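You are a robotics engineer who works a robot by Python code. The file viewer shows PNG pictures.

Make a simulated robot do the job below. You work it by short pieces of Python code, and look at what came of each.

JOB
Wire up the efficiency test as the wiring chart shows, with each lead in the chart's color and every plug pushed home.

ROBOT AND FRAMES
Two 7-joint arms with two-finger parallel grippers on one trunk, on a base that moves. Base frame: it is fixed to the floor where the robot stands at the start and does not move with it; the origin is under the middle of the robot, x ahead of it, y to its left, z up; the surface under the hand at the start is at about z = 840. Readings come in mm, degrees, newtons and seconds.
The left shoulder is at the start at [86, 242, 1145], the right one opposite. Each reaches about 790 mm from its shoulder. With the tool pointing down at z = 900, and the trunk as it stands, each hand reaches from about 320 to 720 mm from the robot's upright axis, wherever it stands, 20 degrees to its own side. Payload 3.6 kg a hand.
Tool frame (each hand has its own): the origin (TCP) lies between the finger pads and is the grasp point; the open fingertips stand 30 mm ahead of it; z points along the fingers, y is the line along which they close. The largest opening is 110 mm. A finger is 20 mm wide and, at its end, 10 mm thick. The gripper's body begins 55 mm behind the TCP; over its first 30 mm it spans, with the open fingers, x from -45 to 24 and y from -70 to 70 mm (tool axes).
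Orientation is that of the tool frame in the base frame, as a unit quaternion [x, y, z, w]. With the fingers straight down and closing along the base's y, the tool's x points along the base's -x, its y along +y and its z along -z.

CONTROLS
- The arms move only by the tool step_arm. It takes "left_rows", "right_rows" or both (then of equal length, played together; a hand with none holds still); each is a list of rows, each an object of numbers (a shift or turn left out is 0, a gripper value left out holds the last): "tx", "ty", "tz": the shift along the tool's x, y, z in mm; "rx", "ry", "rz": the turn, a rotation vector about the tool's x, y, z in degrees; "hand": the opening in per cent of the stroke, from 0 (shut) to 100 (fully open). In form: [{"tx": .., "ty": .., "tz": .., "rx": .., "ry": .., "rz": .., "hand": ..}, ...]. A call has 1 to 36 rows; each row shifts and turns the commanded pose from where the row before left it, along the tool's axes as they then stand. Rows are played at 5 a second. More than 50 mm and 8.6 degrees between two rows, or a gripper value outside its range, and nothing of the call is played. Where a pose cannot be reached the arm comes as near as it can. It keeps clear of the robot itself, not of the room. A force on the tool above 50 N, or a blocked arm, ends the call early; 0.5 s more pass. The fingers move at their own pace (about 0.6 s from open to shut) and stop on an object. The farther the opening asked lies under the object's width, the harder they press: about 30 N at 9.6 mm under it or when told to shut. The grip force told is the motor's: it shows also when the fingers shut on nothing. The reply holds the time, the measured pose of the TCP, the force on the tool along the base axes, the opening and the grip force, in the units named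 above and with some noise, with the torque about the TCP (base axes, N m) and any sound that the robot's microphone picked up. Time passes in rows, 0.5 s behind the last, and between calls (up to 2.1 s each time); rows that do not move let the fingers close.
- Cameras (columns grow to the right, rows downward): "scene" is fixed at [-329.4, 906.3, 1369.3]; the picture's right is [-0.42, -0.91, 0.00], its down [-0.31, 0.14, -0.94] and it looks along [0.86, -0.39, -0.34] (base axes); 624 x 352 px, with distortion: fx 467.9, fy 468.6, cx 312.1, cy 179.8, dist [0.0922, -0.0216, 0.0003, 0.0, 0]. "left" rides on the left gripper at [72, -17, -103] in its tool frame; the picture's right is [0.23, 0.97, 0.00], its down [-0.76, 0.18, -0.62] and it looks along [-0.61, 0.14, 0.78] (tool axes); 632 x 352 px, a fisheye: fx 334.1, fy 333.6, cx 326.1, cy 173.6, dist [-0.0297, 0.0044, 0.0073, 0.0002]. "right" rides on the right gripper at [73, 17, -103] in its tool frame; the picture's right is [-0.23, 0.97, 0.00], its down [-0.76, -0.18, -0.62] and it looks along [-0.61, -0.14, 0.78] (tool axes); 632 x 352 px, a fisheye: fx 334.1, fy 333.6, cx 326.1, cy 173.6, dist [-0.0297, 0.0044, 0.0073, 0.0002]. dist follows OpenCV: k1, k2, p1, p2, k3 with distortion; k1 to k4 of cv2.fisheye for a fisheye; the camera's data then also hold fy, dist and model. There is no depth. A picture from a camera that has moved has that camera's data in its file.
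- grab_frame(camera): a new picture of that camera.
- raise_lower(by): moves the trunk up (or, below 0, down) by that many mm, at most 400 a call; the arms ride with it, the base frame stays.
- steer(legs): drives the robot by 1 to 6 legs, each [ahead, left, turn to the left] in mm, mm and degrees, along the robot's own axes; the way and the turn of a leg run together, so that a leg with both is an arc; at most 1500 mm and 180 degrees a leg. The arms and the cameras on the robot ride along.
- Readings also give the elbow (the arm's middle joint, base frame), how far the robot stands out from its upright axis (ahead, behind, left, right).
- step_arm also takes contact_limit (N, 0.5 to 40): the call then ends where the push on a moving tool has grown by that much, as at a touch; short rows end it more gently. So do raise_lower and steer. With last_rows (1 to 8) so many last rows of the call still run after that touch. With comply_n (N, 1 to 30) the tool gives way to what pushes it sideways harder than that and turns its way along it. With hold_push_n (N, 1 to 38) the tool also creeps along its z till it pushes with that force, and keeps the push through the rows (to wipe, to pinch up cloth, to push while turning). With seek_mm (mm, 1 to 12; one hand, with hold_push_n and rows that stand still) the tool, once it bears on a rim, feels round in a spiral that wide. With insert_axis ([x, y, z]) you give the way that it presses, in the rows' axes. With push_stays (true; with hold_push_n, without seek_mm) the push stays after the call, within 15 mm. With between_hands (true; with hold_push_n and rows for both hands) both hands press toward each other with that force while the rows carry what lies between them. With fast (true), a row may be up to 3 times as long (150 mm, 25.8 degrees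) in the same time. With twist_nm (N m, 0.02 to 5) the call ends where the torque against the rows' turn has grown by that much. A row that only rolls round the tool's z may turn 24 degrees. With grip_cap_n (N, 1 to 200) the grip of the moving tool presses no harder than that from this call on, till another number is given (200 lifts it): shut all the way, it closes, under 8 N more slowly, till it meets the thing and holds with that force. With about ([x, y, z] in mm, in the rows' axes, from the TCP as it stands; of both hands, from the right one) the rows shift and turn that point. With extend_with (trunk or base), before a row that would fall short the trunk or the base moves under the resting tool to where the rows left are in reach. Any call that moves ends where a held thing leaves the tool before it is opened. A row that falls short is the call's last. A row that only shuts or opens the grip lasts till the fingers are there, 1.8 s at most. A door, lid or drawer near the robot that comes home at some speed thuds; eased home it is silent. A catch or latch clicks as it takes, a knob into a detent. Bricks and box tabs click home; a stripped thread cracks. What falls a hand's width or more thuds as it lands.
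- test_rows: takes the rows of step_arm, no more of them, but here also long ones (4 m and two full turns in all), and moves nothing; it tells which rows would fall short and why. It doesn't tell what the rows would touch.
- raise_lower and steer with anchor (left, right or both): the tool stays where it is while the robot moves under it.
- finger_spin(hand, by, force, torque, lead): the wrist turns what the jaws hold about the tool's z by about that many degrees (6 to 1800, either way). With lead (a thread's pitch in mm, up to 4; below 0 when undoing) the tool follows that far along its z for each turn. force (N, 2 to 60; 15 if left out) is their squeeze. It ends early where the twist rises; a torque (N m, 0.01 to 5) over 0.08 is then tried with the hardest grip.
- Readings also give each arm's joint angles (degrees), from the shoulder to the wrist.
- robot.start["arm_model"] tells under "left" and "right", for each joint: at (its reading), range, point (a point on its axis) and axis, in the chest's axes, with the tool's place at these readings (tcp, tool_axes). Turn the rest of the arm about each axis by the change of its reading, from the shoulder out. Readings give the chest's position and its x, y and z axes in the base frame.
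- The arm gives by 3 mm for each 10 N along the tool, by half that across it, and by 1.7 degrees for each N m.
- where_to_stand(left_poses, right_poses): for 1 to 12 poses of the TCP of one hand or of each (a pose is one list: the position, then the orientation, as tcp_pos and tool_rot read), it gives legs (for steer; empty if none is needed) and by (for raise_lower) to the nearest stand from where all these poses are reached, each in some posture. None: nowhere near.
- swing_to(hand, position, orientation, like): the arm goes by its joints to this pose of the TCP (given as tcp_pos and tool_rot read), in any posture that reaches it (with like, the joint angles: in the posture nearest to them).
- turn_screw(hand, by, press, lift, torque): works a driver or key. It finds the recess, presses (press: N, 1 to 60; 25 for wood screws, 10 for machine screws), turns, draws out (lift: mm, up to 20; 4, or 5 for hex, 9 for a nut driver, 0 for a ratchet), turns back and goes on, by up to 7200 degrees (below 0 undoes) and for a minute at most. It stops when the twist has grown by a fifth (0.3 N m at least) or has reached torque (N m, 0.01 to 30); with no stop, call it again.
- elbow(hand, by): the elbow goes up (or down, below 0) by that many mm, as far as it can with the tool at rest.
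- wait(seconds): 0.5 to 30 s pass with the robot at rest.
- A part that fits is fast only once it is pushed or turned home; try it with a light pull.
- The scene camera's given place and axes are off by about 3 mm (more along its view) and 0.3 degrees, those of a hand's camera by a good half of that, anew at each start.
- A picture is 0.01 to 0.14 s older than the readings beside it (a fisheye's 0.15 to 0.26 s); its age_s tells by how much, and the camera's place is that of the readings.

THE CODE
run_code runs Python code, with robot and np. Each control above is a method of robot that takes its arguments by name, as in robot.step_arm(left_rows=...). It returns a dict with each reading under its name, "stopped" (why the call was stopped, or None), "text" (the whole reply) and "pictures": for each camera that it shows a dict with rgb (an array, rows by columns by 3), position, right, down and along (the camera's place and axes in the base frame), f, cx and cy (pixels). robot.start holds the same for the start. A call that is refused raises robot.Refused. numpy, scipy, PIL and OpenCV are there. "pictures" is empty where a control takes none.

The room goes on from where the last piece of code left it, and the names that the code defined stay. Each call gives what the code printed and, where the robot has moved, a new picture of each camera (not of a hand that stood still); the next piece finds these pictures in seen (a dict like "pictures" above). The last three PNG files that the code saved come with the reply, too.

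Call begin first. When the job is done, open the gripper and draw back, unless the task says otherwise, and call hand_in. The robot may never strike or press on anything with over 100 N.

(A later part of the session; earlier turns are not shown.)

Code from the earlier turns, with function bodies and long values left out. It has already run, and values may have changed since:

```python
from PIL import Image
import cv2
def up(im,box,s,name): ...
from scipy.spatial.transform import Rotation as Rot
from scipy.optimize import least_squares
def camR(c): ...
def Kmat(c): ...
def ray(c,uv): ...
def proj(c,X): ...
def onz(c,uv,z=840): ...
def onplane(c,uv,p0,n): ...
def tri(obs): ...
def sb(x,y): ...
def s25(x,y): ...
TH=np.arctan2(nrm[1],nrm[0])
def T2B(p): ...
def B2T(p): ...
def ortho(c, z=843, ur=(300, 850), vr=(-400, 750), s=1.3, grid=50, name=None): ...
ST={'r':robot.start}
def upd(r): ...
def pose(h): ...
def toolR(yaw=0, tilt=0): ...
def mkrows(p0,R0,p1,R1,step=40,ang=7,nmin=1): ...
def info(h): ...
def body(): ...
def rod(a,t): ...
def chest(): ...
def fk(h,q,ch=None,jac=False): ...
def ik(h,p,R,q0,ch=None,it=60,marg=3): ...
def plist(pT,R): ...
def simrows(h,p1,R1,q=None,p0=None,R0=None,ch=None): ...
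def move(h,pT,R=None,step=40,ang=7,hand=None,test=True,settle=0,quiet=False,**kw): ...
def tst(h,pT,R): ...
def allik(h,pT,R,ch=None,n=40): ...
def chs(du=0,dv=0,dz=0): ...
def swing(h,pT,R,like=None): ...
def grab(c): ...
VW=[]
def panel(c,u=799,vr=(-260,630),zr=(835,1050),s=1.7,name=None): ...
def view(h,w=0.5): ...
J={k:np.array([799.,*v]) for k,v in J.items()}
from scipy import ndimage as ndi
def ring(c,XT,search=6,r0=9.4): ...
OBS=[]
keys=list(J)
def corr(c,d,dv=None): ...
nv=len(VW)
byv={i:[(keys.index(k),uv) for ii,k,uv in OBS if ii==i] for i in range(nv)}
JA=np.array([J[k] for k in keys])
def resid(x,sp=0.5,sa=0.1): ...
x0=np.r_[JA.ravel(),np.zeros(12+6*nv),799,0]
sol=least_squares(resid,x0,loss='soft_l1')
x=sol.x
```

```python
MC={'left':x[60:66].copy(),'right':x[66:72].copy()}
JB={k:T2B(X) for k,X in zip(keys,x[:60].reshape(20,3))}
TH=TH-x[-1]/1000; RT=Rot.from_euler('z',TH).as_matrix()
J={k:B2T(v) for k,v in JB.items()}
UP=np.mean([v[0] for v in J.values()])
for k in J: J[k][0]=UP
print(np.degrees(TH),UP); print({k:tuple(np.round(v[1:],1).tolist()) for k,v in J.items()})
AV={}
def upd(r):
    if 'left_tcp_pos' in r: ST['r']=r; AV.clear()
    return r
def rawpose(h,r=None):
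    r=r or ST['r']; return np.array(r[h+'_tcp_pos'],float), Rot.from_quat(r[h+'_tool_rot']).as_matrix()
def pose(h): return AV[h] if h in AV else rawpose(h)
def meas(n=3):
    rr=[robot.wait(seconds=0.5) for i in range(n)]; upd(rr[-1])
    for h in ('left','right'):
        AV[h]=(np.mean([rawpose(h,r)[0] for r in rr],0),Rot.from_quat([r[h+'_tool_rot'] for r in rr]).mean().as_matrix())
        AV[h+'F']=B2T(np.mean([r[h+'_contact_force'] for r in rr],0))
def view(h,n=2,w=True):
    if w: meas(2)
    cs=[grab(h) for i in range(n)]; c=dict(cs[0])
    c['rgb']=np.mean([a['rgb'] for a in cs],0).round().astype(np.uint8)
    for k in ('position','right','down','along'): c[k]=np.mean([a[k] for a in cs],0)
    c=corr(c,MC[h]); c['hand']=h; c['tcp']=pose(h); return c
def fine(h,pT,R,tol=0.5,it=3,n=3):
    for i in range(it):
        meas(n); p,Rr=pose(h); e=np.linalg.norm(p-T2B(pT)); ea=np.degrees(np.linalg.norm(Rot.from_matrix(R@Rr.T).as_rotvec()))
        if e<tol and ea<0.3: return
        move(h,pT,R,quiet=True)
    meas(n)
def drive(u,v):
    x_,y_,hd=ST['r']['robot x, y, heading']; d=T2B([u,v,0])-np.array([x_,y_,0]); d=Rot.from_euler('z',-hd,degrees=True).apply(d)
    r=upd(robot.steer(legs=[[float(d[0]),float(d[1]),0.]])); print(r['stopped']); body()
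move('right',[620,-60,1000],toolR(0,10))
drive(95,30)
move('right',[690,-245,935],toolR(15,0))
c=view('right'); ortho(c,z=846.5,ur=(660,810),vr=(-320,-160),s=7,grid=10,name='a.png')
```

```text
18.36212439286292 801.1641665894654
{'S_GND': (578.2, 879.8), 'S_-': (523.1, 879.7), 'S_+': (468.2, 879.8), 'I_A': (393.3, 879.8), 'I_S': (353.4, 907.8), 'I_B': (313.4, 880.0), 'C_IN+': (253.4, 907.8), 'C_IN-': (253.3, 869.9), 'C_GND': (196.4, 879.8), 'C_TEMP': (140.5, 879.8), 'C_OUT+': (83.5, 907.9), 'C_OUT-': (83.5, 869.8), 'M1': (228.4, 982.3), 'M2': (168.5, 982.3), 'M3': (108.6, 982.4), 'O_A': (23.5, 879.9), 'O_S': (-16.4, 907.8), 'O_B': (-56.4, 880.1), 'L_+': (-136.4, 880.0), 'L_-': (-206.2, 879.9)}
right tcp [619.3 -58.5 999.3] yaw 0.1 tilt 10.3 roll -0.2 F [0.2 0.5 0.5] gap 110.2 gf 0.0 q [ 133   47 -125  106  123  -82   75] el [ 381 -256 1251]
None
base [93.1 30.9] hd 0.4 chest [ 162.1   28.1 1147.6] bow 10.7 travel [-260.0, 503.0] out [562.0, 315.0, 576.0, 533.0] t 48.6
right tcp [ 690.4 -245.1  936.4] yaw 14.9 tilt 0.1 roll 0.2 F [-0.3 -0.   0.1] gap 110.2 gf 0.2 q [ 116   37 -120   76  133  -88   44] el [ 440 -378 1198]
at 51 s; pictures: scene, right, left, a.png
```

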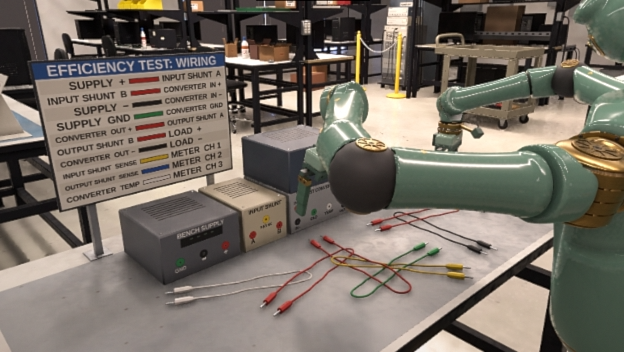

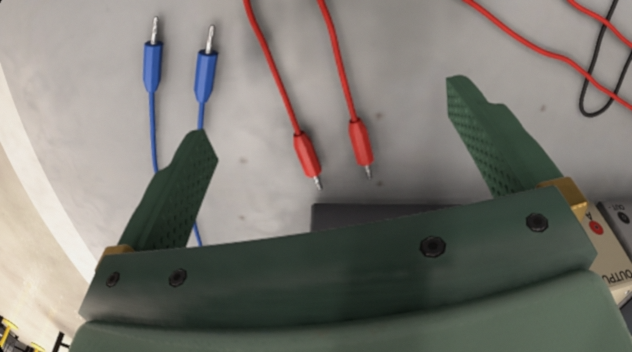

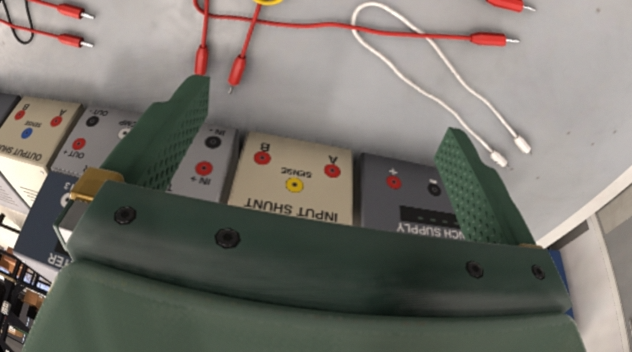

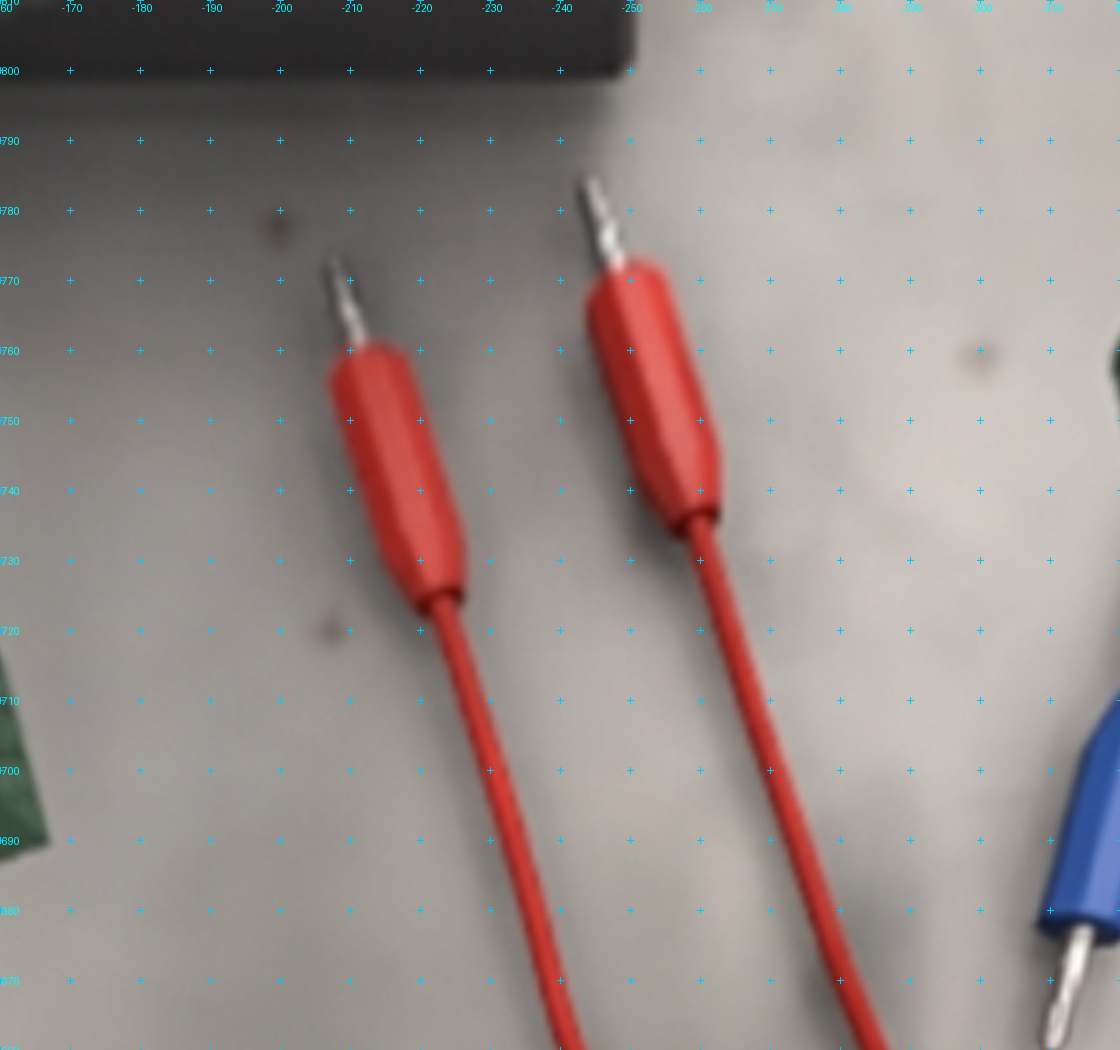

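```python
from scipy.optimize import minimize
PR=6.3;PL=25.;PT=34.;RE=3.8;PIN=18.;ZP=846.
def axis(yaw,pitch=0):
    y,p=np.radians([yaw,pitch]); return np.array([np.cos(y)*np.cos(p),np.sin(y)*np.cos(p),np.sin(p)])
_a=np.linspace(0,2*np.pi,16,endpoint=False)
def circ(C,a,r):
    e1=np.cross([0,0,1.],a); e1/=np.linalg.norm(e1); e2=np.cross(a,e1)
    return C+r*(np.outer(np.cos(_a),e1)+np.outer(np.sin(_a),e2))
def hull(c,V):
    uv=proj(c,T2B(V)).astype(np.float32); return cv2.convexHull(uv)[:,0].astype(float)
def bodyhull(c,S_,a): return hull(c,np.vstack([circ(S_,a,PR),circ(S_-PL*a,a,PR),circ(S_-PT*a,a,RE)]))
def pinhull(c,S_,a): return hull(c,np.vstack([circ(S_,a,2),circ(S_+(PIN-1.5)*a,a,2),circ(S_+PIN*a,a,1)]))
def samp(H,n=80):
    Hc=np.vstack([H,H[:1]]); d=np.r_[0,np.cumsum(np.linalg.norm(np.diff(Hc,axis=0),axis=1))]; t=np.linspace(0,d[-1],n,endpoint=False)
    f=lambda t:np.stack([np.interp(t%d[-1],d,Hc[:,0]),np.interp(t%d[-1],d,Hc[:,1])],1)
    p=f(t); tg=f(t+0.7)-f(t-0.7); tg/=np.linalg.norm(tg,axis=1)[:,None]+1e-9
    nn=np.stack([tg[:,1],-tg[:,0]],1)
    if ((p-p.mean(0))*nn).sum()<0: nn=-nn
    return p,nn
def feat(c,col):
    im=c['rgb'].astype(float); r,g,b=im[...,0],im[...,1],im[...,2]; s=r+g+b+30
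    if col=='red': return np.clip(((r-g)/s-0.03)/0.2,0,1.3)
    if col=='green': return np.clip(((g-r)/s+0.01)/0.2,0,1.3)
    if col=='blue': return np.clip(((b-r)/s+0.02)/0.25,0,1.3)
    if col=='yellow': return np.clip(((r+g-2*b)/s-0.05)/0.5,0,1.3)
    if col=='black': return -np.sqrt(s)/10
    if col=='white': return s/150
def fitplug(c,col,u,v,yaw,z=None,rng=5,name=None,free_z=False):
    z=ZP if z is None else z
    F=feat(c,col)
    def score(x,G):
        a=axis(x[2]); S_=np.array([x[0],x[1],z])+17*a
        p,nn=samp(bodyhull(c,S_,a))
        g=-(ndi.map_coordinates(G[0],[p[:,1],p[:,0]],order=1)*nn[:,0]+ndi.map_coordinates(G[1],[p[:,1],p[:,0]],order=1)*nn[:,1])
        return -g.mean()
    GG=lambda s:(ndi.gaussian_filter(F,s,order=(0,1)),ndi.gaussian_filter(F,s,order=(1,0)))
    G=GG(2.5)
    x_=min(([u+du,v+dv,yaw+dy] for du in np.arange(-rng,rng+.1,2.5) for dv in np.arange(-rng,rng+.1,2.5) for dy in (-10,0,10)),key=lambda x:score(x,G))
    for s in (2,0.9):
        G=GG(s); x_=np.array(x_,float)
        o=minimize(score,x_,args=(G,),method='Nelder-Mead',options=dict(initial_simplex=np.vstack([x_,x_+np.diag([1,1,3.])]),xatol=0.03,fatol=1e-6)); x_=o.x
    a=axis(x_[2]); S_=np.array([x_[0],x_[1],z])+17*a
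    print('plug centre',x_[:2],'yaw %.1f score %.3f'%(x_[2],-o.fun))
    return S_,x_[2]
def crop(c,XT,hw=60,s=5,plugs=(),pts=(),rings=(),flip=True):
    uv=proj(c,T2B(XT)); x0,y0=int(uv[0])-hw,int(uv[1])-hw
    M=np.array([[s,0,-x0*s],[0,s,-y0*s]],float)
    im=cv2.warpAffine(c['rgb'],M,(2*hw*s,2*hw*s),flags=cv2.INTER_CUBIC)
    tr=lambda p:np.round((np.array(p)-[x0,y0])*s*8).astype(np.int32)
    for S_,a in plugs:
        for H in (bodyhull(c,S_,a),pinhull(c,S_,a)): cv2.polylines(im,[tr(H)],True,(0,255,255),1,cv2.LINE_AA,3)
    for X in rings:
        cv2.polylines(im,[tr(proj(c,T2B(circ(X,axis(0),9.5))))],True,(255,0,255),1,cv2.LINE_AA,3)
    for X in pts: cv2.circle(im,tuple(int(t) for t in tr(proj(c,T2B(X)))),16,(255,255,0),1,cv2.LINE_AA,3)
    return im[::-1,::-1].copy() if flip and c.get('hand') else im
def save(ims,name='a.png'): Image.fromarray(np.hstack(ims) if isinstance(ims,list) else ims).save(name)
S1,y1=fitplug(c,'red',741,-218,17); S2,y2=fitplug(c,'red',753,-254,17); S3,y3=fitplug(c,'blue',694,-318,168)
save([crop(c,s_-12*axis(y_),45,5,[(s_,axis(y_))]) for s_,y_ in ((S1,y1),(S2,y2),(S3,y3))])
```

```text
plug centre [ 740.2 -217.7] yaw 17.1 score 0.382
plug centre [ 751.6 -254.3] yaw 17.5 score 0.387
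plug centre [ 694.4 -319.3] yaw 165.0 score 0.290
at 51 s; pictures: a.png
```

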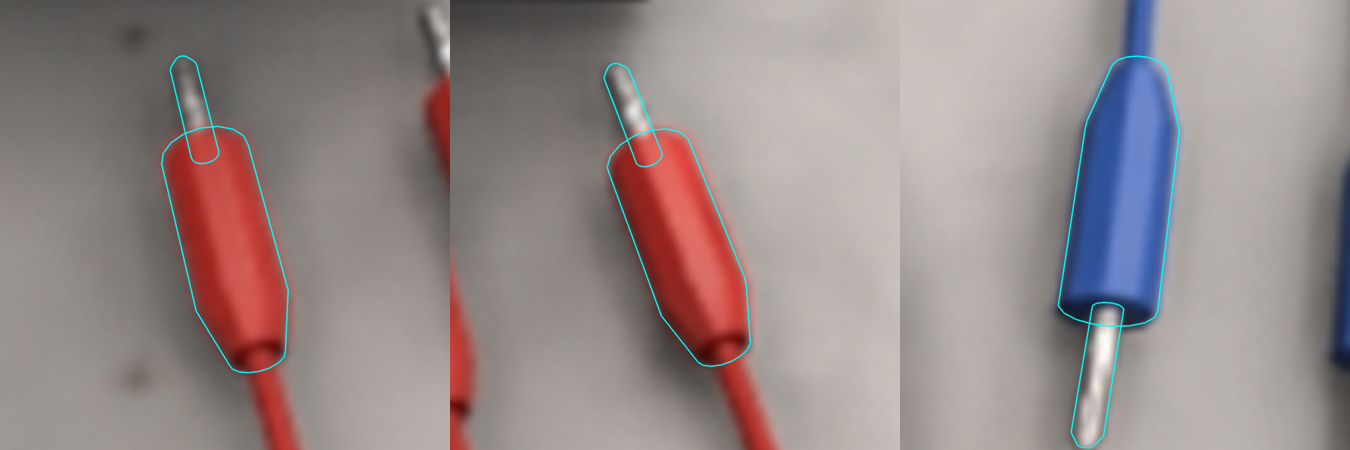

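```python
TILT=30.; BACK=27.5
def grip(h,pct,n=3,**kw):
    r=upd(robot.step_arm(**{h+'_rows':[dict(hand=float(pct))]+[dict(tx=0.)]*n},**kw)); 
    if r['stopped']: print('STOPPED',r['stopped'])
    return r
def gpose(S_,yaw,z): 
    p=S_-BACK*axis(yaw); p[2]=z; return p
h='right'; Sg,yg=S1,y1
Rg=toolR(yg,TILT)
move(h,gpose(Sg,yg,905),Rg,hand=25); fine(h,gpose(Sg,yg,890),Rg)
c=view(h); Sx,yx=fitplug(c,'red',*(Sg-17*axis(yg))[:2],yg,rng=2.5)
save([crop(c,Sg-12*axis(yg),70,4,[(Sg,axis(yg))])])
info(h)
```

```text
right tcp [ 729.7 -221.   902.4] yaw 17.2 tilt 30.0 roll 0.1 F [-0.4 -0.5 -0.3] gap 27.6 gf 0.1 q [ 109   45 -117   90   91  -50   49] el [ 420 -410 1168]
plug centre [ 738.3 -218.6] yaw 17.4 score 0.340
right tcp [ 729.6 -221.1  890.4] yaw 16.9 tilt 29.8 roll 0.1 F [-0.9 -0.  -0.2] gap 27.6 gf 0.1 q [ 107   44 -117   89   90  -49   50] el [ 424 -412 1159]
at 62 s; pictures: scene, right, a.png
```

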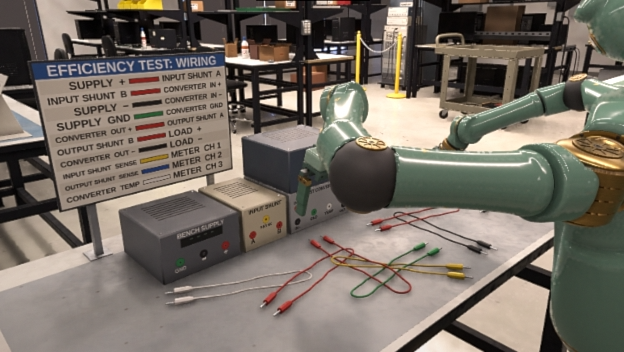

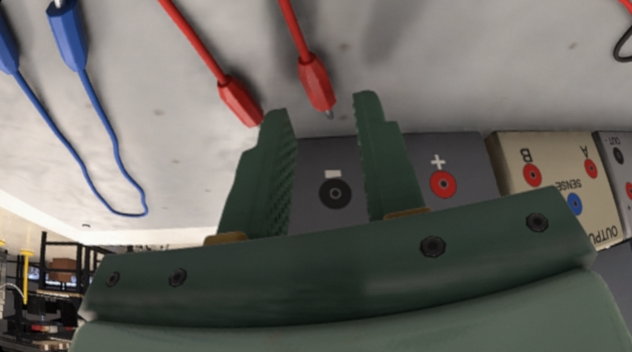

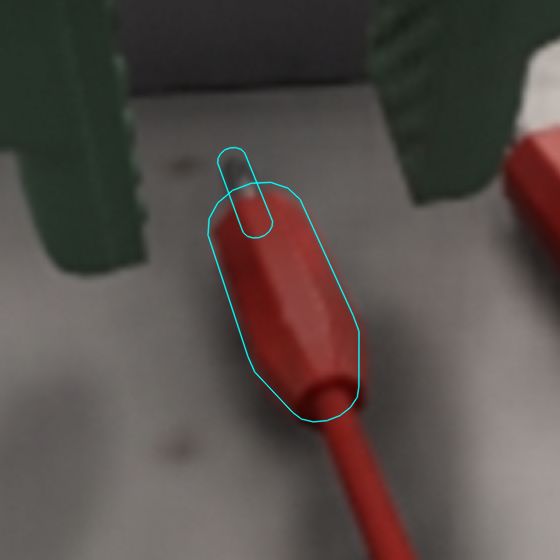

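```python
move(h,gpose(Sg,yg,876),Rg,step=10,contact_limit=4)
r=move(h,gpose(Sg,yg,866),Rg,step=1,contact_limit=2.5)
print(r['text'][:300])
meas(3); info(h); print(AV[h+'F'])
c=view(h,w=False)
save([crop(c,Sg-12*axis(yg),70,4,[(Sg,axis(yg))])])
```

```text
right tcp [ 730.5 -221.   874.9] yaw 17.3 tilt 30.0 roll -0.3 F [ 1.3  0.6 -0.5] gap 27.6 gf 0.1 q [ 106   44 -117   88   87  -48   50] el [ 425 -409 1152]
STOPPED stopped in row 8 (right hand): the force on the tool changed by as much as was asked; the commanded pose now lies on the row's line, as far along as the tool got
OFF by 6.2 mm 0.2 deg 
right tcp [ 729.9 -220.4  872.2] yaw 17.2 tilt 29.8 roll 0.0 F [-0.8 -0.6  0.8] gap 27.6 gf 0.0 q [ 105   44 -117   88   87  -47   50] el [ 427 -408 1150]
time_s: 65.2
left_tcp_pos: [462.9, 522.6, 1029.6]
left_tool_rot: [-0.16, 0.979, 0.022, 0.128]
left_contact_force: [0.6, -0.2, -0.7]
left_moment: [0.01, 0.03, 0.0]
left_finger_gap: 110.3
left_gripper_force: 0.1
left_joint angles: [112.9, 64.1, -92.4, 110.9, 119.8, -103.9, 79.4]
left_elbow: [151.5, 61
right tcp [ 730.6 -220.8  870.9] yaw 17.4 tilt 29.9 roll -0.0 F [0.7 0.6 0.3] gap 27.7 gf 0.2 q [ 105   44 -117   88   87  -47   50] el [ 427 -406 1150]
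[0.2 0.7 0.4]
at 67 s; pictures: scene, right, a.png
```

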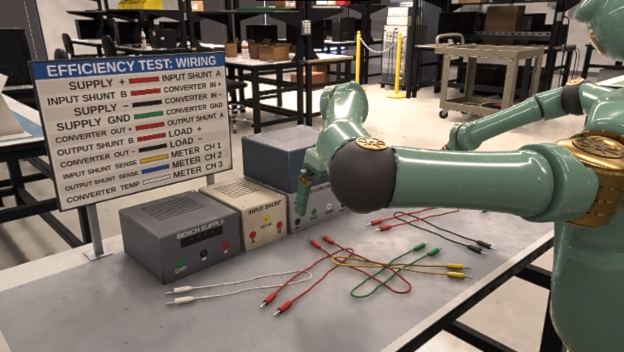

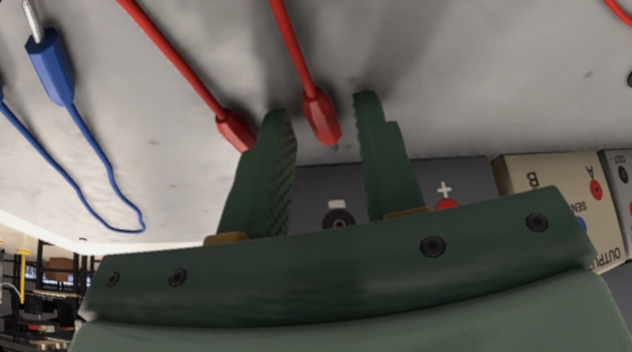

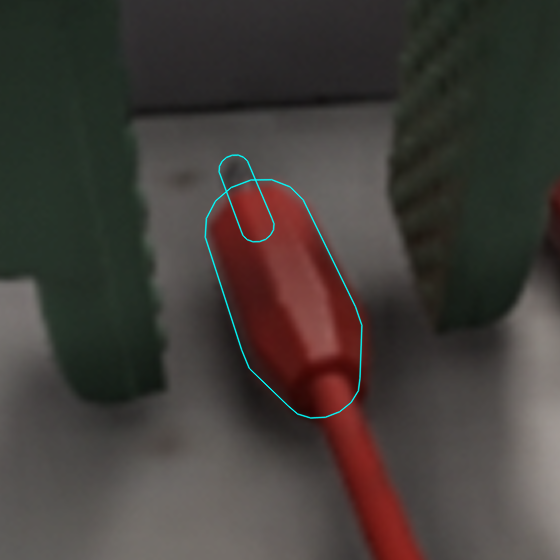

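```python
def shift(h,dT,**kw):
    p,R=pose(h); return move(h,B2T(p)+np.array(dT,float),R,**kw)
shift(h,[0,0,0.6],quiet=True)
grip(h,0,5); meas(4); info(h); print(AV[h+'F'])
p,R=pose(h)
HS={}  # shoulder and axis of the held plug in the tool frame
s_=R.T@(T2B(Sg)-p); s_[1]=0; a_=R.T@T2B(axis(yg)); a_[1]=0; a_/=np.linalg.norm(a_); HS[h]=(s_,a_); print(s_,a_*100)
def held(h,tcp=None):
    p,R=tcp or pose(h); return B2T(p+R@HS[h][0]),B2T(R@HS[h][1])
c0=view(h,w=False)
shift(h,[-25,-5,35],step=15)
c=view(h); print(AV[h+'F'])
save([crop(cc,held(h,cc['tcp'])[0],70,4,[held(h,cc['tcp'])]) for cc in (c0,c)])
```

```text
right tcp [ 731.8 -220.5  871.7] yaw 17.3 tilt 29.8 roll 0.0 F [-0.4  0.3  0.2] gap 11.1 gf 29.5 q [ 105   44 -117   88   88  -47   49] el [ 424 -408 1151]
[-0.3  0.1 -0.1]
[-9.6  0.  35.1] [-86.8   0.   49.7]
right tcp [ 705.8 -225.5  907.5] yaw 17.3 tilt 29.9 roll -0.1 F [-0.5  0.7 -0.2] gap 11.1 gf 29.5 q [ 110   49 -117   97   88  -52   54] el [ 406 -428 1172]
[0.4 0.6 0.1]
at 73 s; pictures: scene, right, a.png
```

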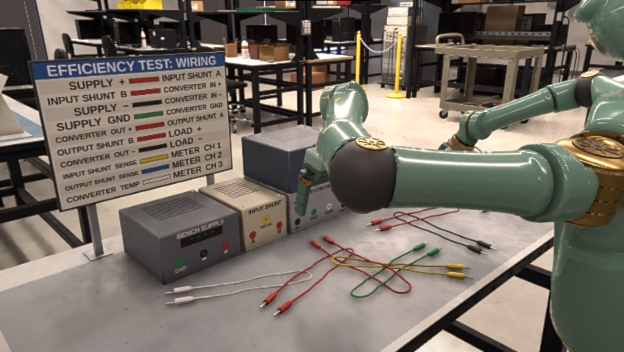

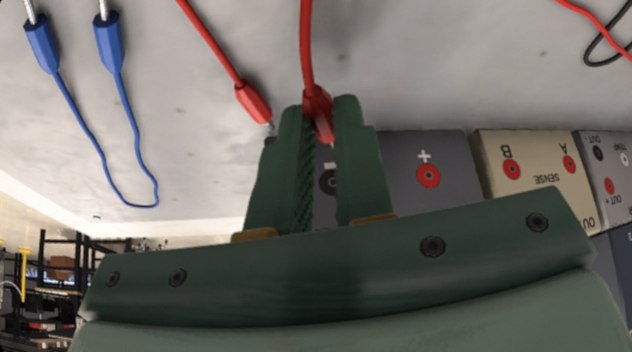

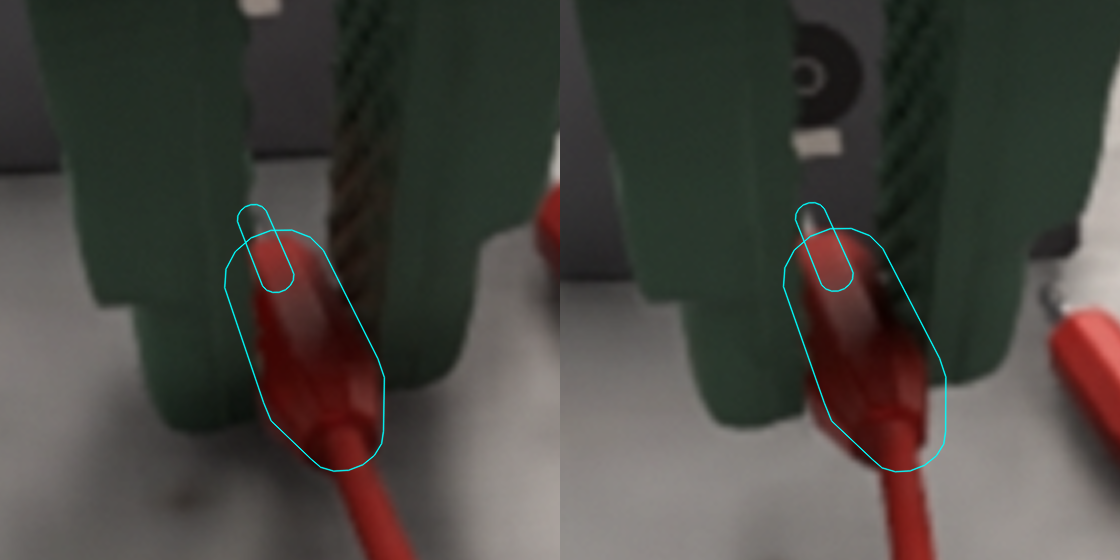

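```python
def tcp_for(h,S_,yaw=0,pitch=0):
    s_,a_=HS[h]; t=np.degrees(np.arctan2(a_[2],-a_[0]))   # tilt at which the plug lies level
    R=toolR(yaw,t+pitch); return np.array(S_,float)-B2T(R@s_),R
K='O_B'
move(h,*tcp_for(h,J[K]+[-70,0,15]),step=20)
move(h,*tcp_for(h,J[K]+[-28,0,0]),step=15); fine(h,*tcp_for(h,J[K]+[-28,0,0]))
c=view(h); d=ring(c,J[K]); print(d); print(held(h))
tst('left',[700,130,930],toolR(-75,25))
save([crop(c,held(h)[0],70,4,[held(h)],rings=[J[K]])])
```

```text
right tcp [705.4 -56.4 920.4] yaw -0.2 tilt 29.9 roll 0.0 F [-0.3 -0.  -0.4] gap 11.1 gf 29.9 q [ 111   20 -116   92   87  -70  101] el [ 482 -291 1190]
right tcp [748.5 -56.3 906.9] yaw 0.0 tilt 29.9 roll 0.1 F [-0.3 -0.3 -0.5] gap 11.1 gf 30.0 q [ 107   16 -115   78   89  -66   91] el [ 488 -274 1172]
{'P': array([801.2, -55.9, 879.6]), 'uv': array([338.6, 154.8]), 'r': np.float64(8.992574789113716), 'rms': np.float64(0.9265409105256875), 'sc': np.float64(0.32589950289975295), 'mn': np.float64(0.17492084225372392)}
(array([773.9, -56.7, 879.4]), array([1., 0., 0.]))
every row is in reach | model [ 89.   28.6 -79.2  76.9 115.4 -84.   -5.7] 0.014819010292566864
at 85 s; pictures: scene, right, a.png
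```

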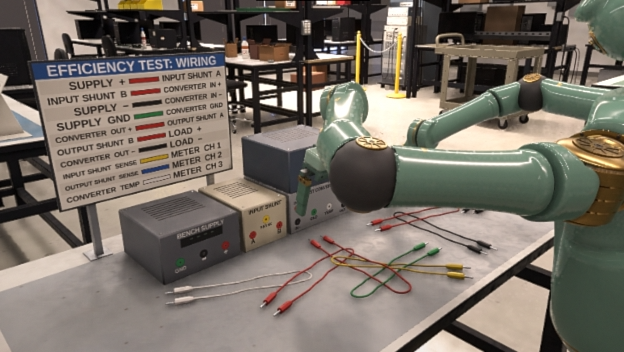

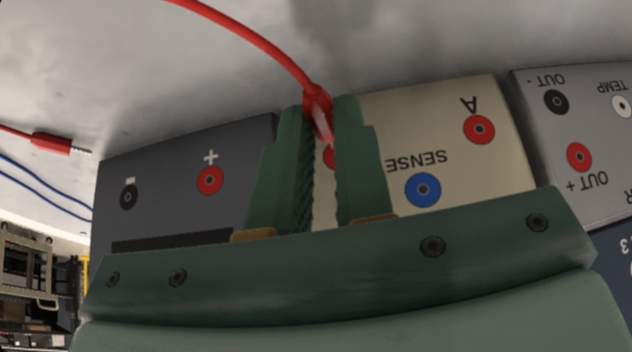

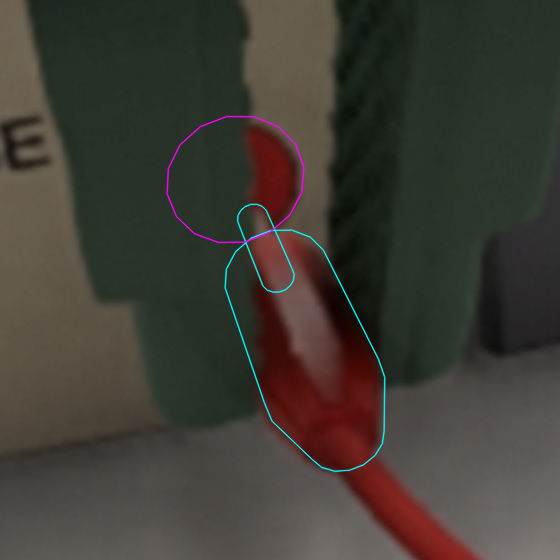

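```python
move('left',[660,150,990],toolR(-60,20))
move('left',[695,85,925],toolR(-68,25))
cl=view('left'); print(held(h))
for k in ('O_A','O_S','O_B','L_+'):
    d=ring(cl,J[k]); print(k,d and (d['P']-J[k],round(d['rms'],2)))
save([crop(cl,held(h)[0],45,8,[held(h)],rings=[J[K]]),crop(cl,held(h)[0],45,8)])
```

```text
left tcp [659.2 150.6 989. ] yaw -60.0 tilt 19.8 roll -0.3 F [ 1.  -0.   0.2] gap 110.3 gf 0.1 q [ 97  36 -82  94 116 -92  25] el [ 447  432 1134]
left tcp [696.4  85.1 925.9] yaw -67.9 tilt 25.2 roll 0.2 F [-0.3  0.3  0.2] gap 110.3 gf 0.1 q [ 88  24 -79  79 107 -82   8] el [ 467  374 1084]
(array([773.8, -56.1, 879.5]), array([1., 0., 0.]))
O_A (array([0. , 3.9, 2.6]), np.float64(0.14))
O_S (array([0. , 4.7, 2.4]), np.float64(0.84))
O_B (array([0. , 4.9, 2.3]), np.float64(0.3))
L_+ (array([ 0. , -5.5, -5.3]), np.float64(1.38))
at 89 s; pictures: scene, left, a.png
```

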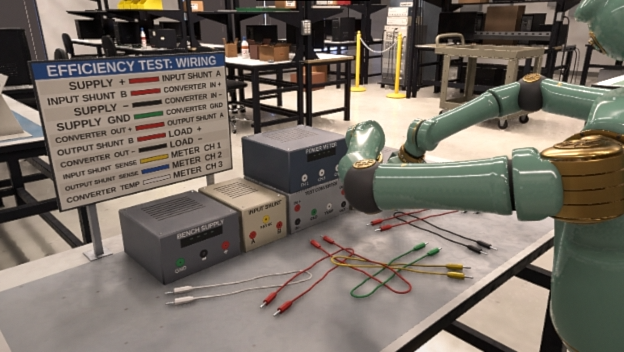

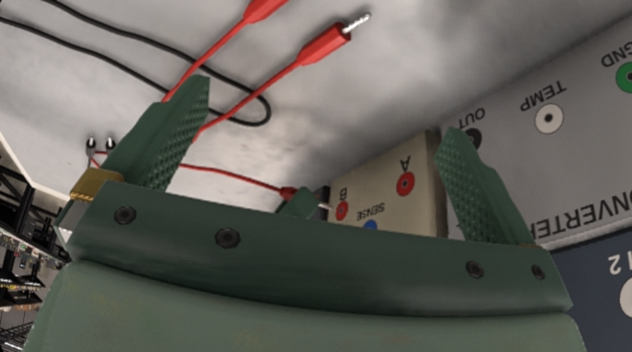

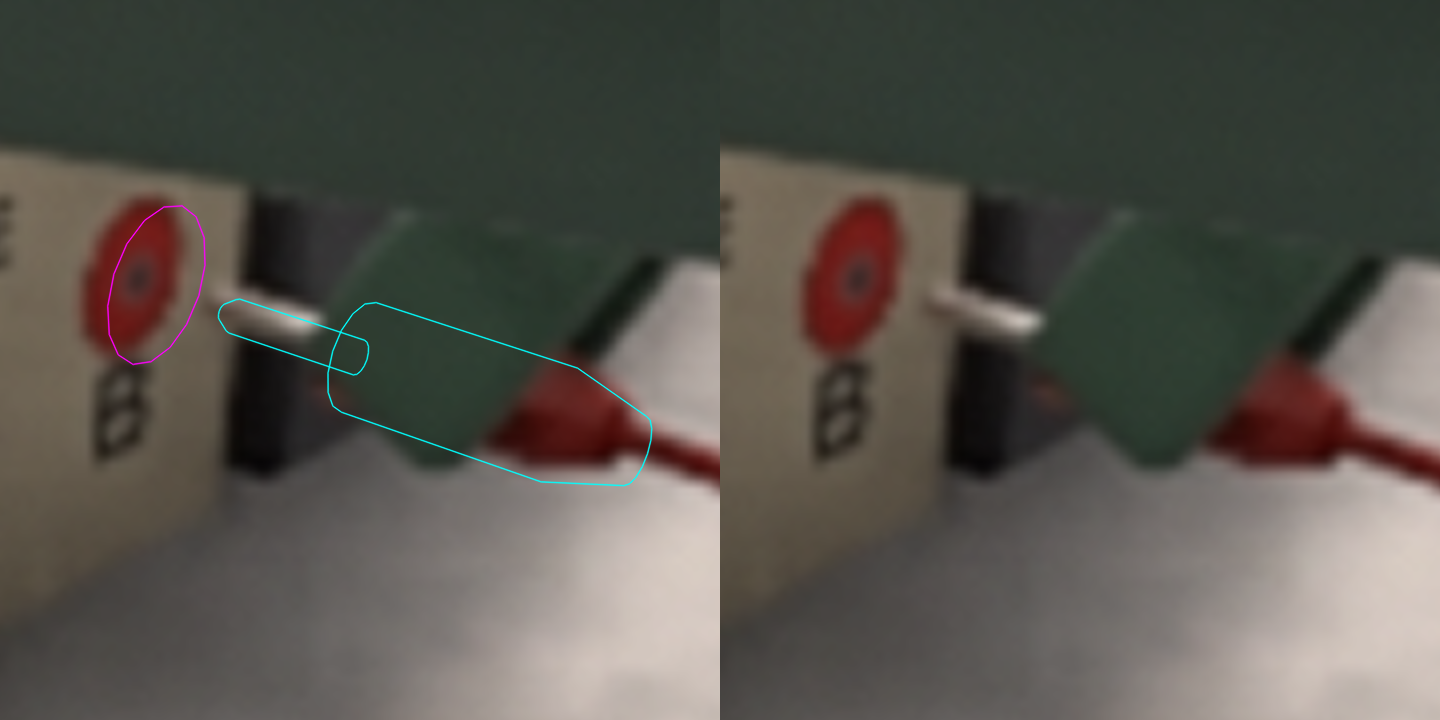

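```python
def rings(c,maxd=330,pr=True):
    out={}
    for k,X in J.items():
        if np.linalg.norm(T2B(X)-c['position'])>maxd: continue
        d=ring(c,X)
        if d and d['rms']<0.27 and 8.6<d['r']<10.3 and d['mn']>0.45 and d['sc']>0.08: out[k]=d
    if pr: print(' '.join('%s(%.1f,%.1f)'%(k,*(d['P']-J[k])[1:]) for k,d in out.items()))
    return out
def offs(c,pr=True):
    D=rings(c,pr=pr)
    if len(D)<2: return None
    f=lambda x:np.r_[np.concatenate([proj(c,T2B(J[k]+x))-d['uv'] for k,d in D.items()])/0.3,x/5]
    o=least_squares(f,np.zeros(3))
    if pr: print('  offset',o.x,'rms px %.2f'%(o.fun[:-3].std()*0.3))
    return o.x
offs(c); offs(view(h)); offs(cl)
```

```text
C_OUT+(0.2,-0.4) C_OUT-(0.2,-0.2) O_A(0.6,-0.4) O_S(0.8,-0.5) L_+(1.4,-0.6) L_-(1.5,-0.8)
  offset [ 0.8  0.9 -0.8] rms px 0.19
C_OUT+(0.2,-0.4) C_OUT-(0.2,-0.1) O_A(0.6,-0.4) O_S(0.7,-0.4) L_+(1.3,-0.6) L_-(1.4,-0.7)
  offset [ 0.8  0.8 -0.7] rms px 0.20
at 90 s; pictures: scene
```

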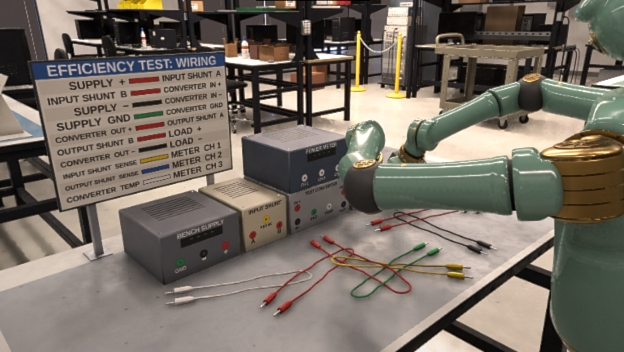

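```python
Jt=J[K]+np.array([0.8,0.9,-0.7])
move(h,*tcp_for(h,Jt+[-22,0,0]),quiet=True); fine(h,*tcp_for(h,Jt+[-22,0,0]),tol=0.4)
print(held(h)[0]-Jt)
def adv(h,d,step=1.,lim=5,dirT=(1,0,0),**kw):
    p,R=pose(h); t=R.T@T2B(dirT); n=int(np.ceil(abs(d)/step))
    rows=[dict(tx=float(t[0]*d/n),ty=float(t[1]*d/n),tz=float(t[2]*d/n))]*n
    if lim: kw['contact_limit']=lim
    r=upd(robot.step_arm(**{h+'_rows':rows},**kw)); return r
def snd(r): return [l for l in r['text'].split('\n') if 'sound' in l.lower() or 'hear' in l.lower() or 'click' in l.lower()]
for i in range(6):
    r=adv(h,2,1,lim=6); meas(2); print(held(h)[0]-Jt,AV[h+'F'],r['stopped'],snd(r))
    if r['stopped'] or AV[h+'F'][0]<-6: break
cl=view('left',w=False); save([crop(cl,held(h)[0],45,6)])
```

```text
[-23.2  -1.3  -0. ]
[-20.   -0.7   1.6] [-0.3 -0.   0.5] None []
[-18.7  -0.3   2.1] [-0.4 -0.2 -0.4] None []
[-16.1  -0.9   0.1] [-0.3 -0.6 -0.5] None []
[-15.9  -1.8   1. ] [-1.2 -1.1 -0. ] None []
[-12.4  -0.6   2. ] [-3.1 -1.4 -1.1] None []
[-10.6  -1.7   1. ] [-2.5 -0.4 -0.7] None []
at 109 s; pictures: scene, right, a.png
```

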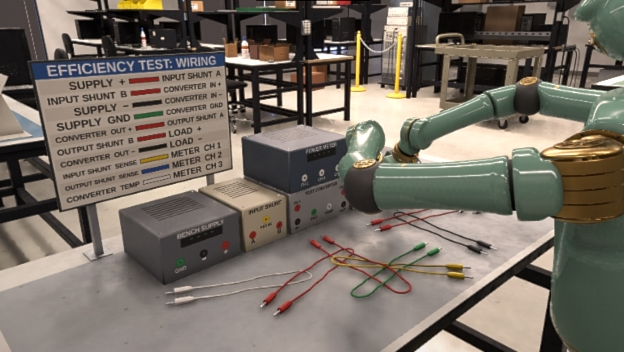

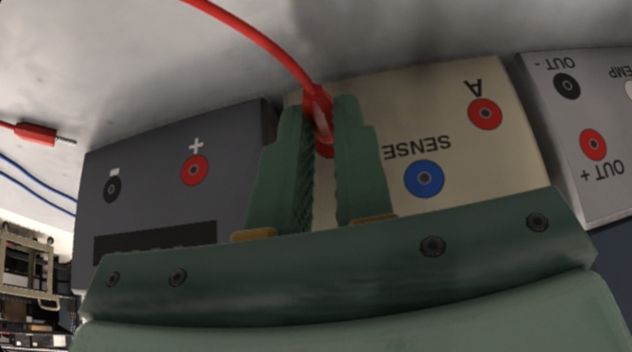

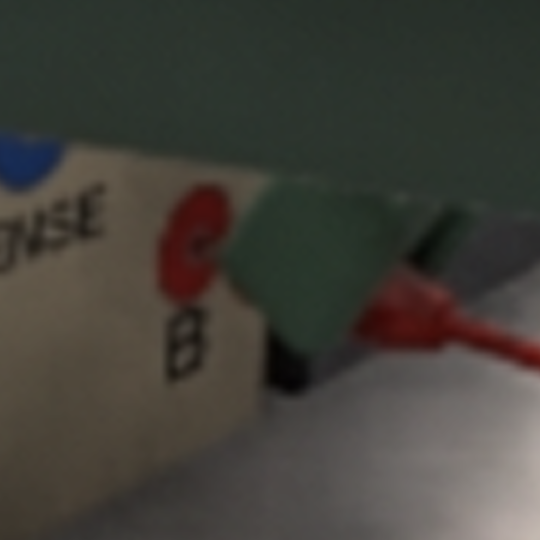

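```python
for i in range(10):
    r=adv(h,2,1,lim=8); meas(2); print(held(h)[0]-Jt,AV[h+'F'],r['stopped'],snd(r))
    if r['stopped'] or AV[h+'F'][0]<-14: break
print(r['text'][-400:])
cl=view('left',w=False); c=view(h,w=False); offs(c); save([crop(cl,held(h)[0],45,6),crop(c,held(h)[0],54,5,[held(h)])])
```

```text
[-9.9 -0.7  2. ] [-2.8 -0.9 -1. ] None []
[-7.3 -0.4 -0.2] [-3.8 -0.3 -1.1] None []
[-6.  -1.7  0.9] [-6.9 -2.1 -1.1] None []
[-5.2 -0.5  1.3] [-9.  -2.  -0.7] None []
[-2.9 -1.6  1.2] [-7.9 -1.8 -0.2] None ['heard: snap']
[-0.5 -0.6  1.1] [-9.9 -2.  -1.4] None []
[-0.4 -0.6  1.1] [-12.9  -2.2  -1.5] None []
[-0.5 -0.7  1.2] [-19.5  -2.1  -1.8] None []
4.5, 12.7, -112.7, 66.8, 93.4, -65.9, 81.9]
right_elbow: [546.6, -83.3, 1156.4]
right joints allow a turn about the tool's z of: [90.0, -250.0]
trunk travel left (down, up): [-262.0, 501.0]
robot x, y, heading: [78.3, 59.0, 18.8]
stands out: [704.0, 315.0, 414.0, 361.0]
chest position: [140.6, 77.4, 1149.8]
chest axes: [[0.932, 0.3136, -0.1815], [-0.3189, 0.9478, 0.0002], [0.1721, 0.0577, 0.9834]]
C_OUT+(0.7,-0.1) C_OUT-(0.7,-0.3) O_A(0.4,-0.3) O_S(0.2,-0.0) L_+(-0.4,-0.3) L_-(-0.8,-0.4)
  offset [-0.7  0.1  0.2] rms px 0.09
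at 123 s; pictures: scene, right, a.png
```

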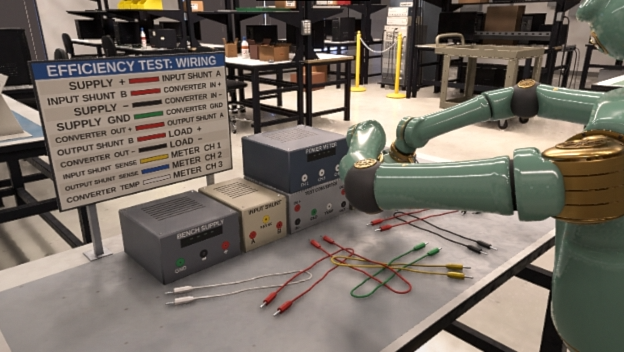

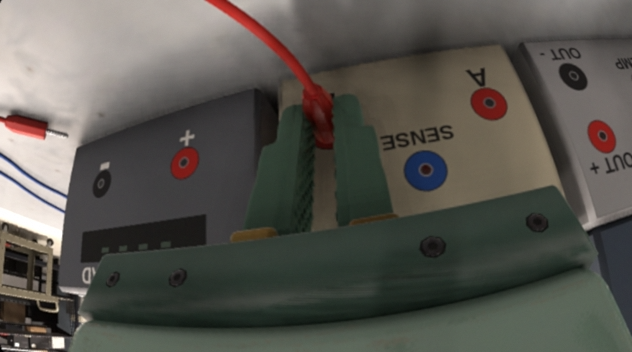

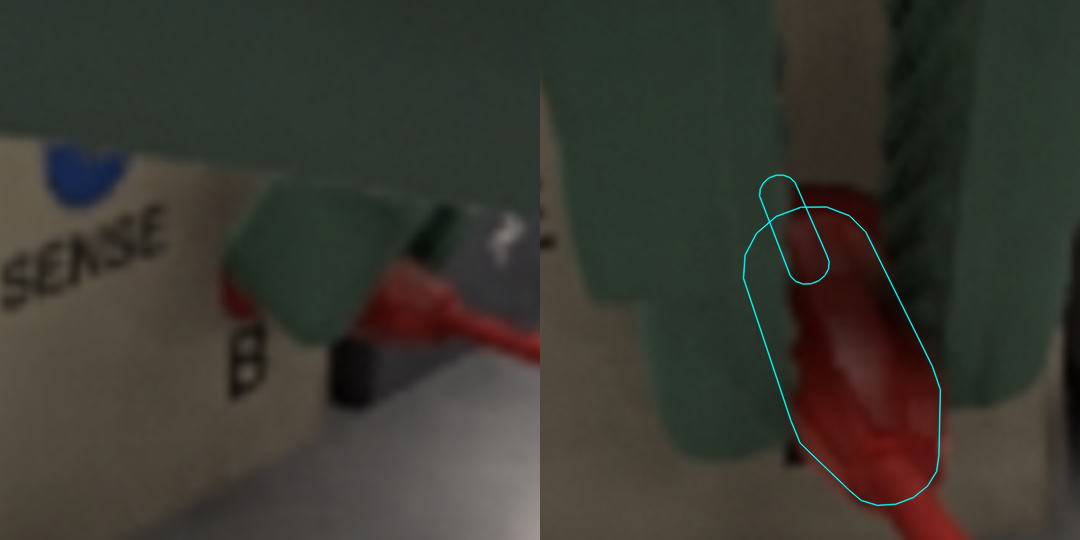

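```python
def release(h,up_=(-45,0,45)):
    meas(1); f=-AV[h+'F'][0]
    if f>4: adv(h,-(f-3)/4.5,2,lim=None)
    grip(h,20,3)
    shift(h,[-4,0,14],step=7,quiet=True,contact_limit=6)
    shift(h,up_,step=20)
release(h)
cl=view('left'); c=view(h,w=False); o=offs(c)
save([crop(cl,J[K],45,6,[(J[K],axis(0))]),crop(cl,J[K],45,6),crop(c,J[K],54,5,[(J[K],axis(0))])])
```

```text
OFF by 4.1 mm 0.8 deg time_s: 127.2
left_tcp_pos: [633.4, 301.1, 925.5]
left_tool_rot: [0.41, 0.885, -0.089, 0.2]
left_contact_force: [0.2, 0.2, -0.3]
left_moment: [0.0, -0.02, -0.02]
left_finger_gap: 110.3
left_gripper_force: 0.1
left_joint angles: [87.7, 24.1, -78.7, 79.1, 107.1, -81.8, 7.7]
left_elbow: [330.1, 503.6, 1088.1]
right_tcp_pos: [753.5, 189.7, 918.5]
right_tool_rot: [-0.152, 0.955, 0.039, 0.253]
right_con
right tcp [728.8 -56.6 965.5] yaw -0.2 tilt 29.7 roll -0.1 F [-0.4  0.6 -0.6] gap 22.1 gf 0.1 q [ 114   19 -112   86   95  -73   94] el [ 474 -291 1206]
C_OUT+(0.1,0.0) C_OUT-(0.1,0.2) M3(0.0,-0.2) O_A(0.3,0.2) O_S(0.4,0.2) L_+(0.8,0.2) L_-(1.0,0.2)
  offset [ 0.6  0.5 -0.3] rms px 0.05
at 129 s; pictures: scene, right, a.png
```

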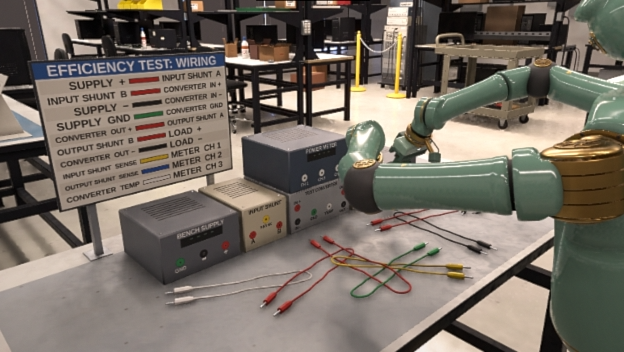

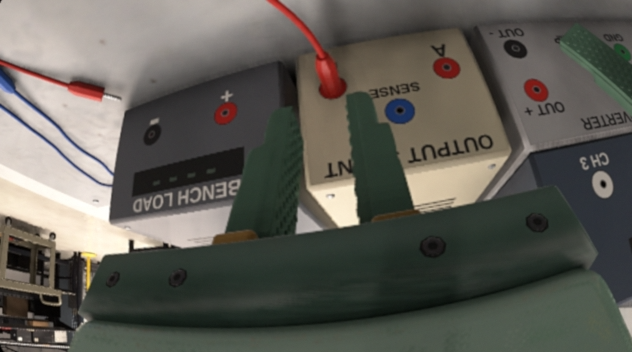

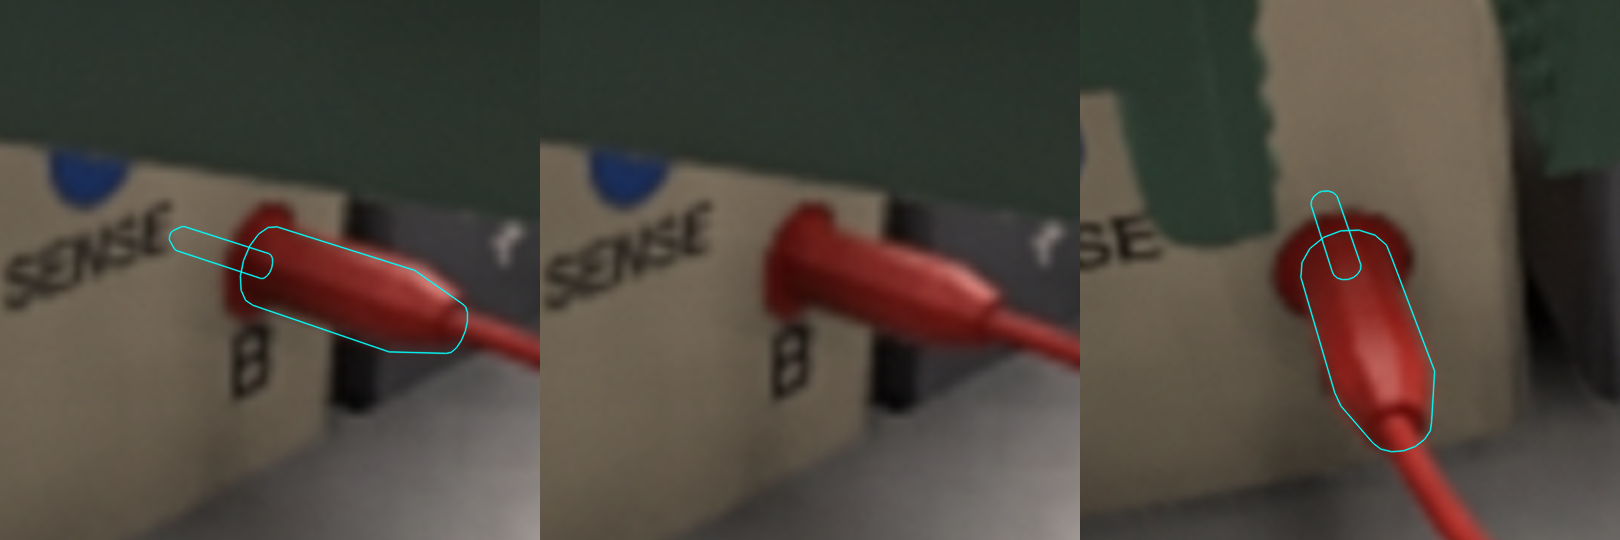

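```python
def move(h,pT,R=None,step=40,ang=7,hand=None,quiet=False,**kw):
    p0,R0=pose(h); R=R0 if R is None else R
    rows=mkrows(p0,R0,T2B(pT),R,step,ang)
    if hand is not None: rows[0]['hand']=float(hand)
    for i in range(0,len(rows),36):
        r=upd(robot.step_arm(**{h+'_rows':rows[i:i+36]},**kw))
        if snd(r): print(snd(r))
        if r['stopped']:
            if not (quiet and 'as much as was asked' in r['stopped']): print('STOPPED',r['stopped'][:160])
            break
    p,Rr=pose(h); e=np.linalg.norm(p-T2B(pT)); ea=np.degrees(np.linalg.norm(Rot.from_matrix(R@Rr.T).as_rotvec()))
    if (e>6 or ea>2) and not r['stopped']: print('OFF by %.1f mm %.1f deg'%(e,ea),[l for l in r['text'].split('\n') if 'short' in l])
    if not quiet: info(h)
    return r
def lookpose(u,v,yaw,tilt=0,z=935):
    R=toolR(yaw,tilt); d=B2T(R@np.array([-np.sin(np.radians(27)),0,np.cos(np.radians(27))])); off=B2T(R@np.array([72,0,-103.]))
    hz=z+off[2]-846; cam=np.array([u,v,846.])-d*hz/(-d[2]); return cam-off,R
def look(h,u,v,yaw,tilt=0,z=935,half=90,s=4,name='a.png'):
    move(h,*lookpose(u,v,yaw,tilt,z),hand=100)
    c=view(h)
    if name: ortho(c,z=ZP,ur=(u-half,u+half),vr=(v-half*1.3,v+half*1.3),s=s,grid=20,name=name)
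    return c
move('left',[620,330,1020],toolR(-20,15))
move('right',[680,-150,975],toolR(10,10),hand=100)
c=look('right',720,-250,15,z=960,half=110,s=3.3)
```

```text
left tcp [ 617.3  329.5 1021.1] yaw -20.1 tilt 14.8 roll 0.1 F [0.6 0.9 0.2] gap 110.3 gf 0.0 q [ 105   61  -85  107  120 -102   58] el [ 355  531 1163]
right tcp [ 680.3 -149.5  976.5] yaw 9.8 tilt 10.5 roll 0.1 F [-0.7  0.1  0. ] gap 110.0 gf 0.1 q [ 117   34 -111   90  121  -84   68] el [ 445 -362 1212]
right tcp [ 683.2 -261.   957.4] yaw 15.1 tilt -0.4 roll -0.0 F [0.4 0.1 0.7] gap 110.0 gf 0.0 q [ 114   41 -111   78  132  -97   48] el [ 432 -392 1189]
at 135 s; pictures: scene, right, left, a.png
```

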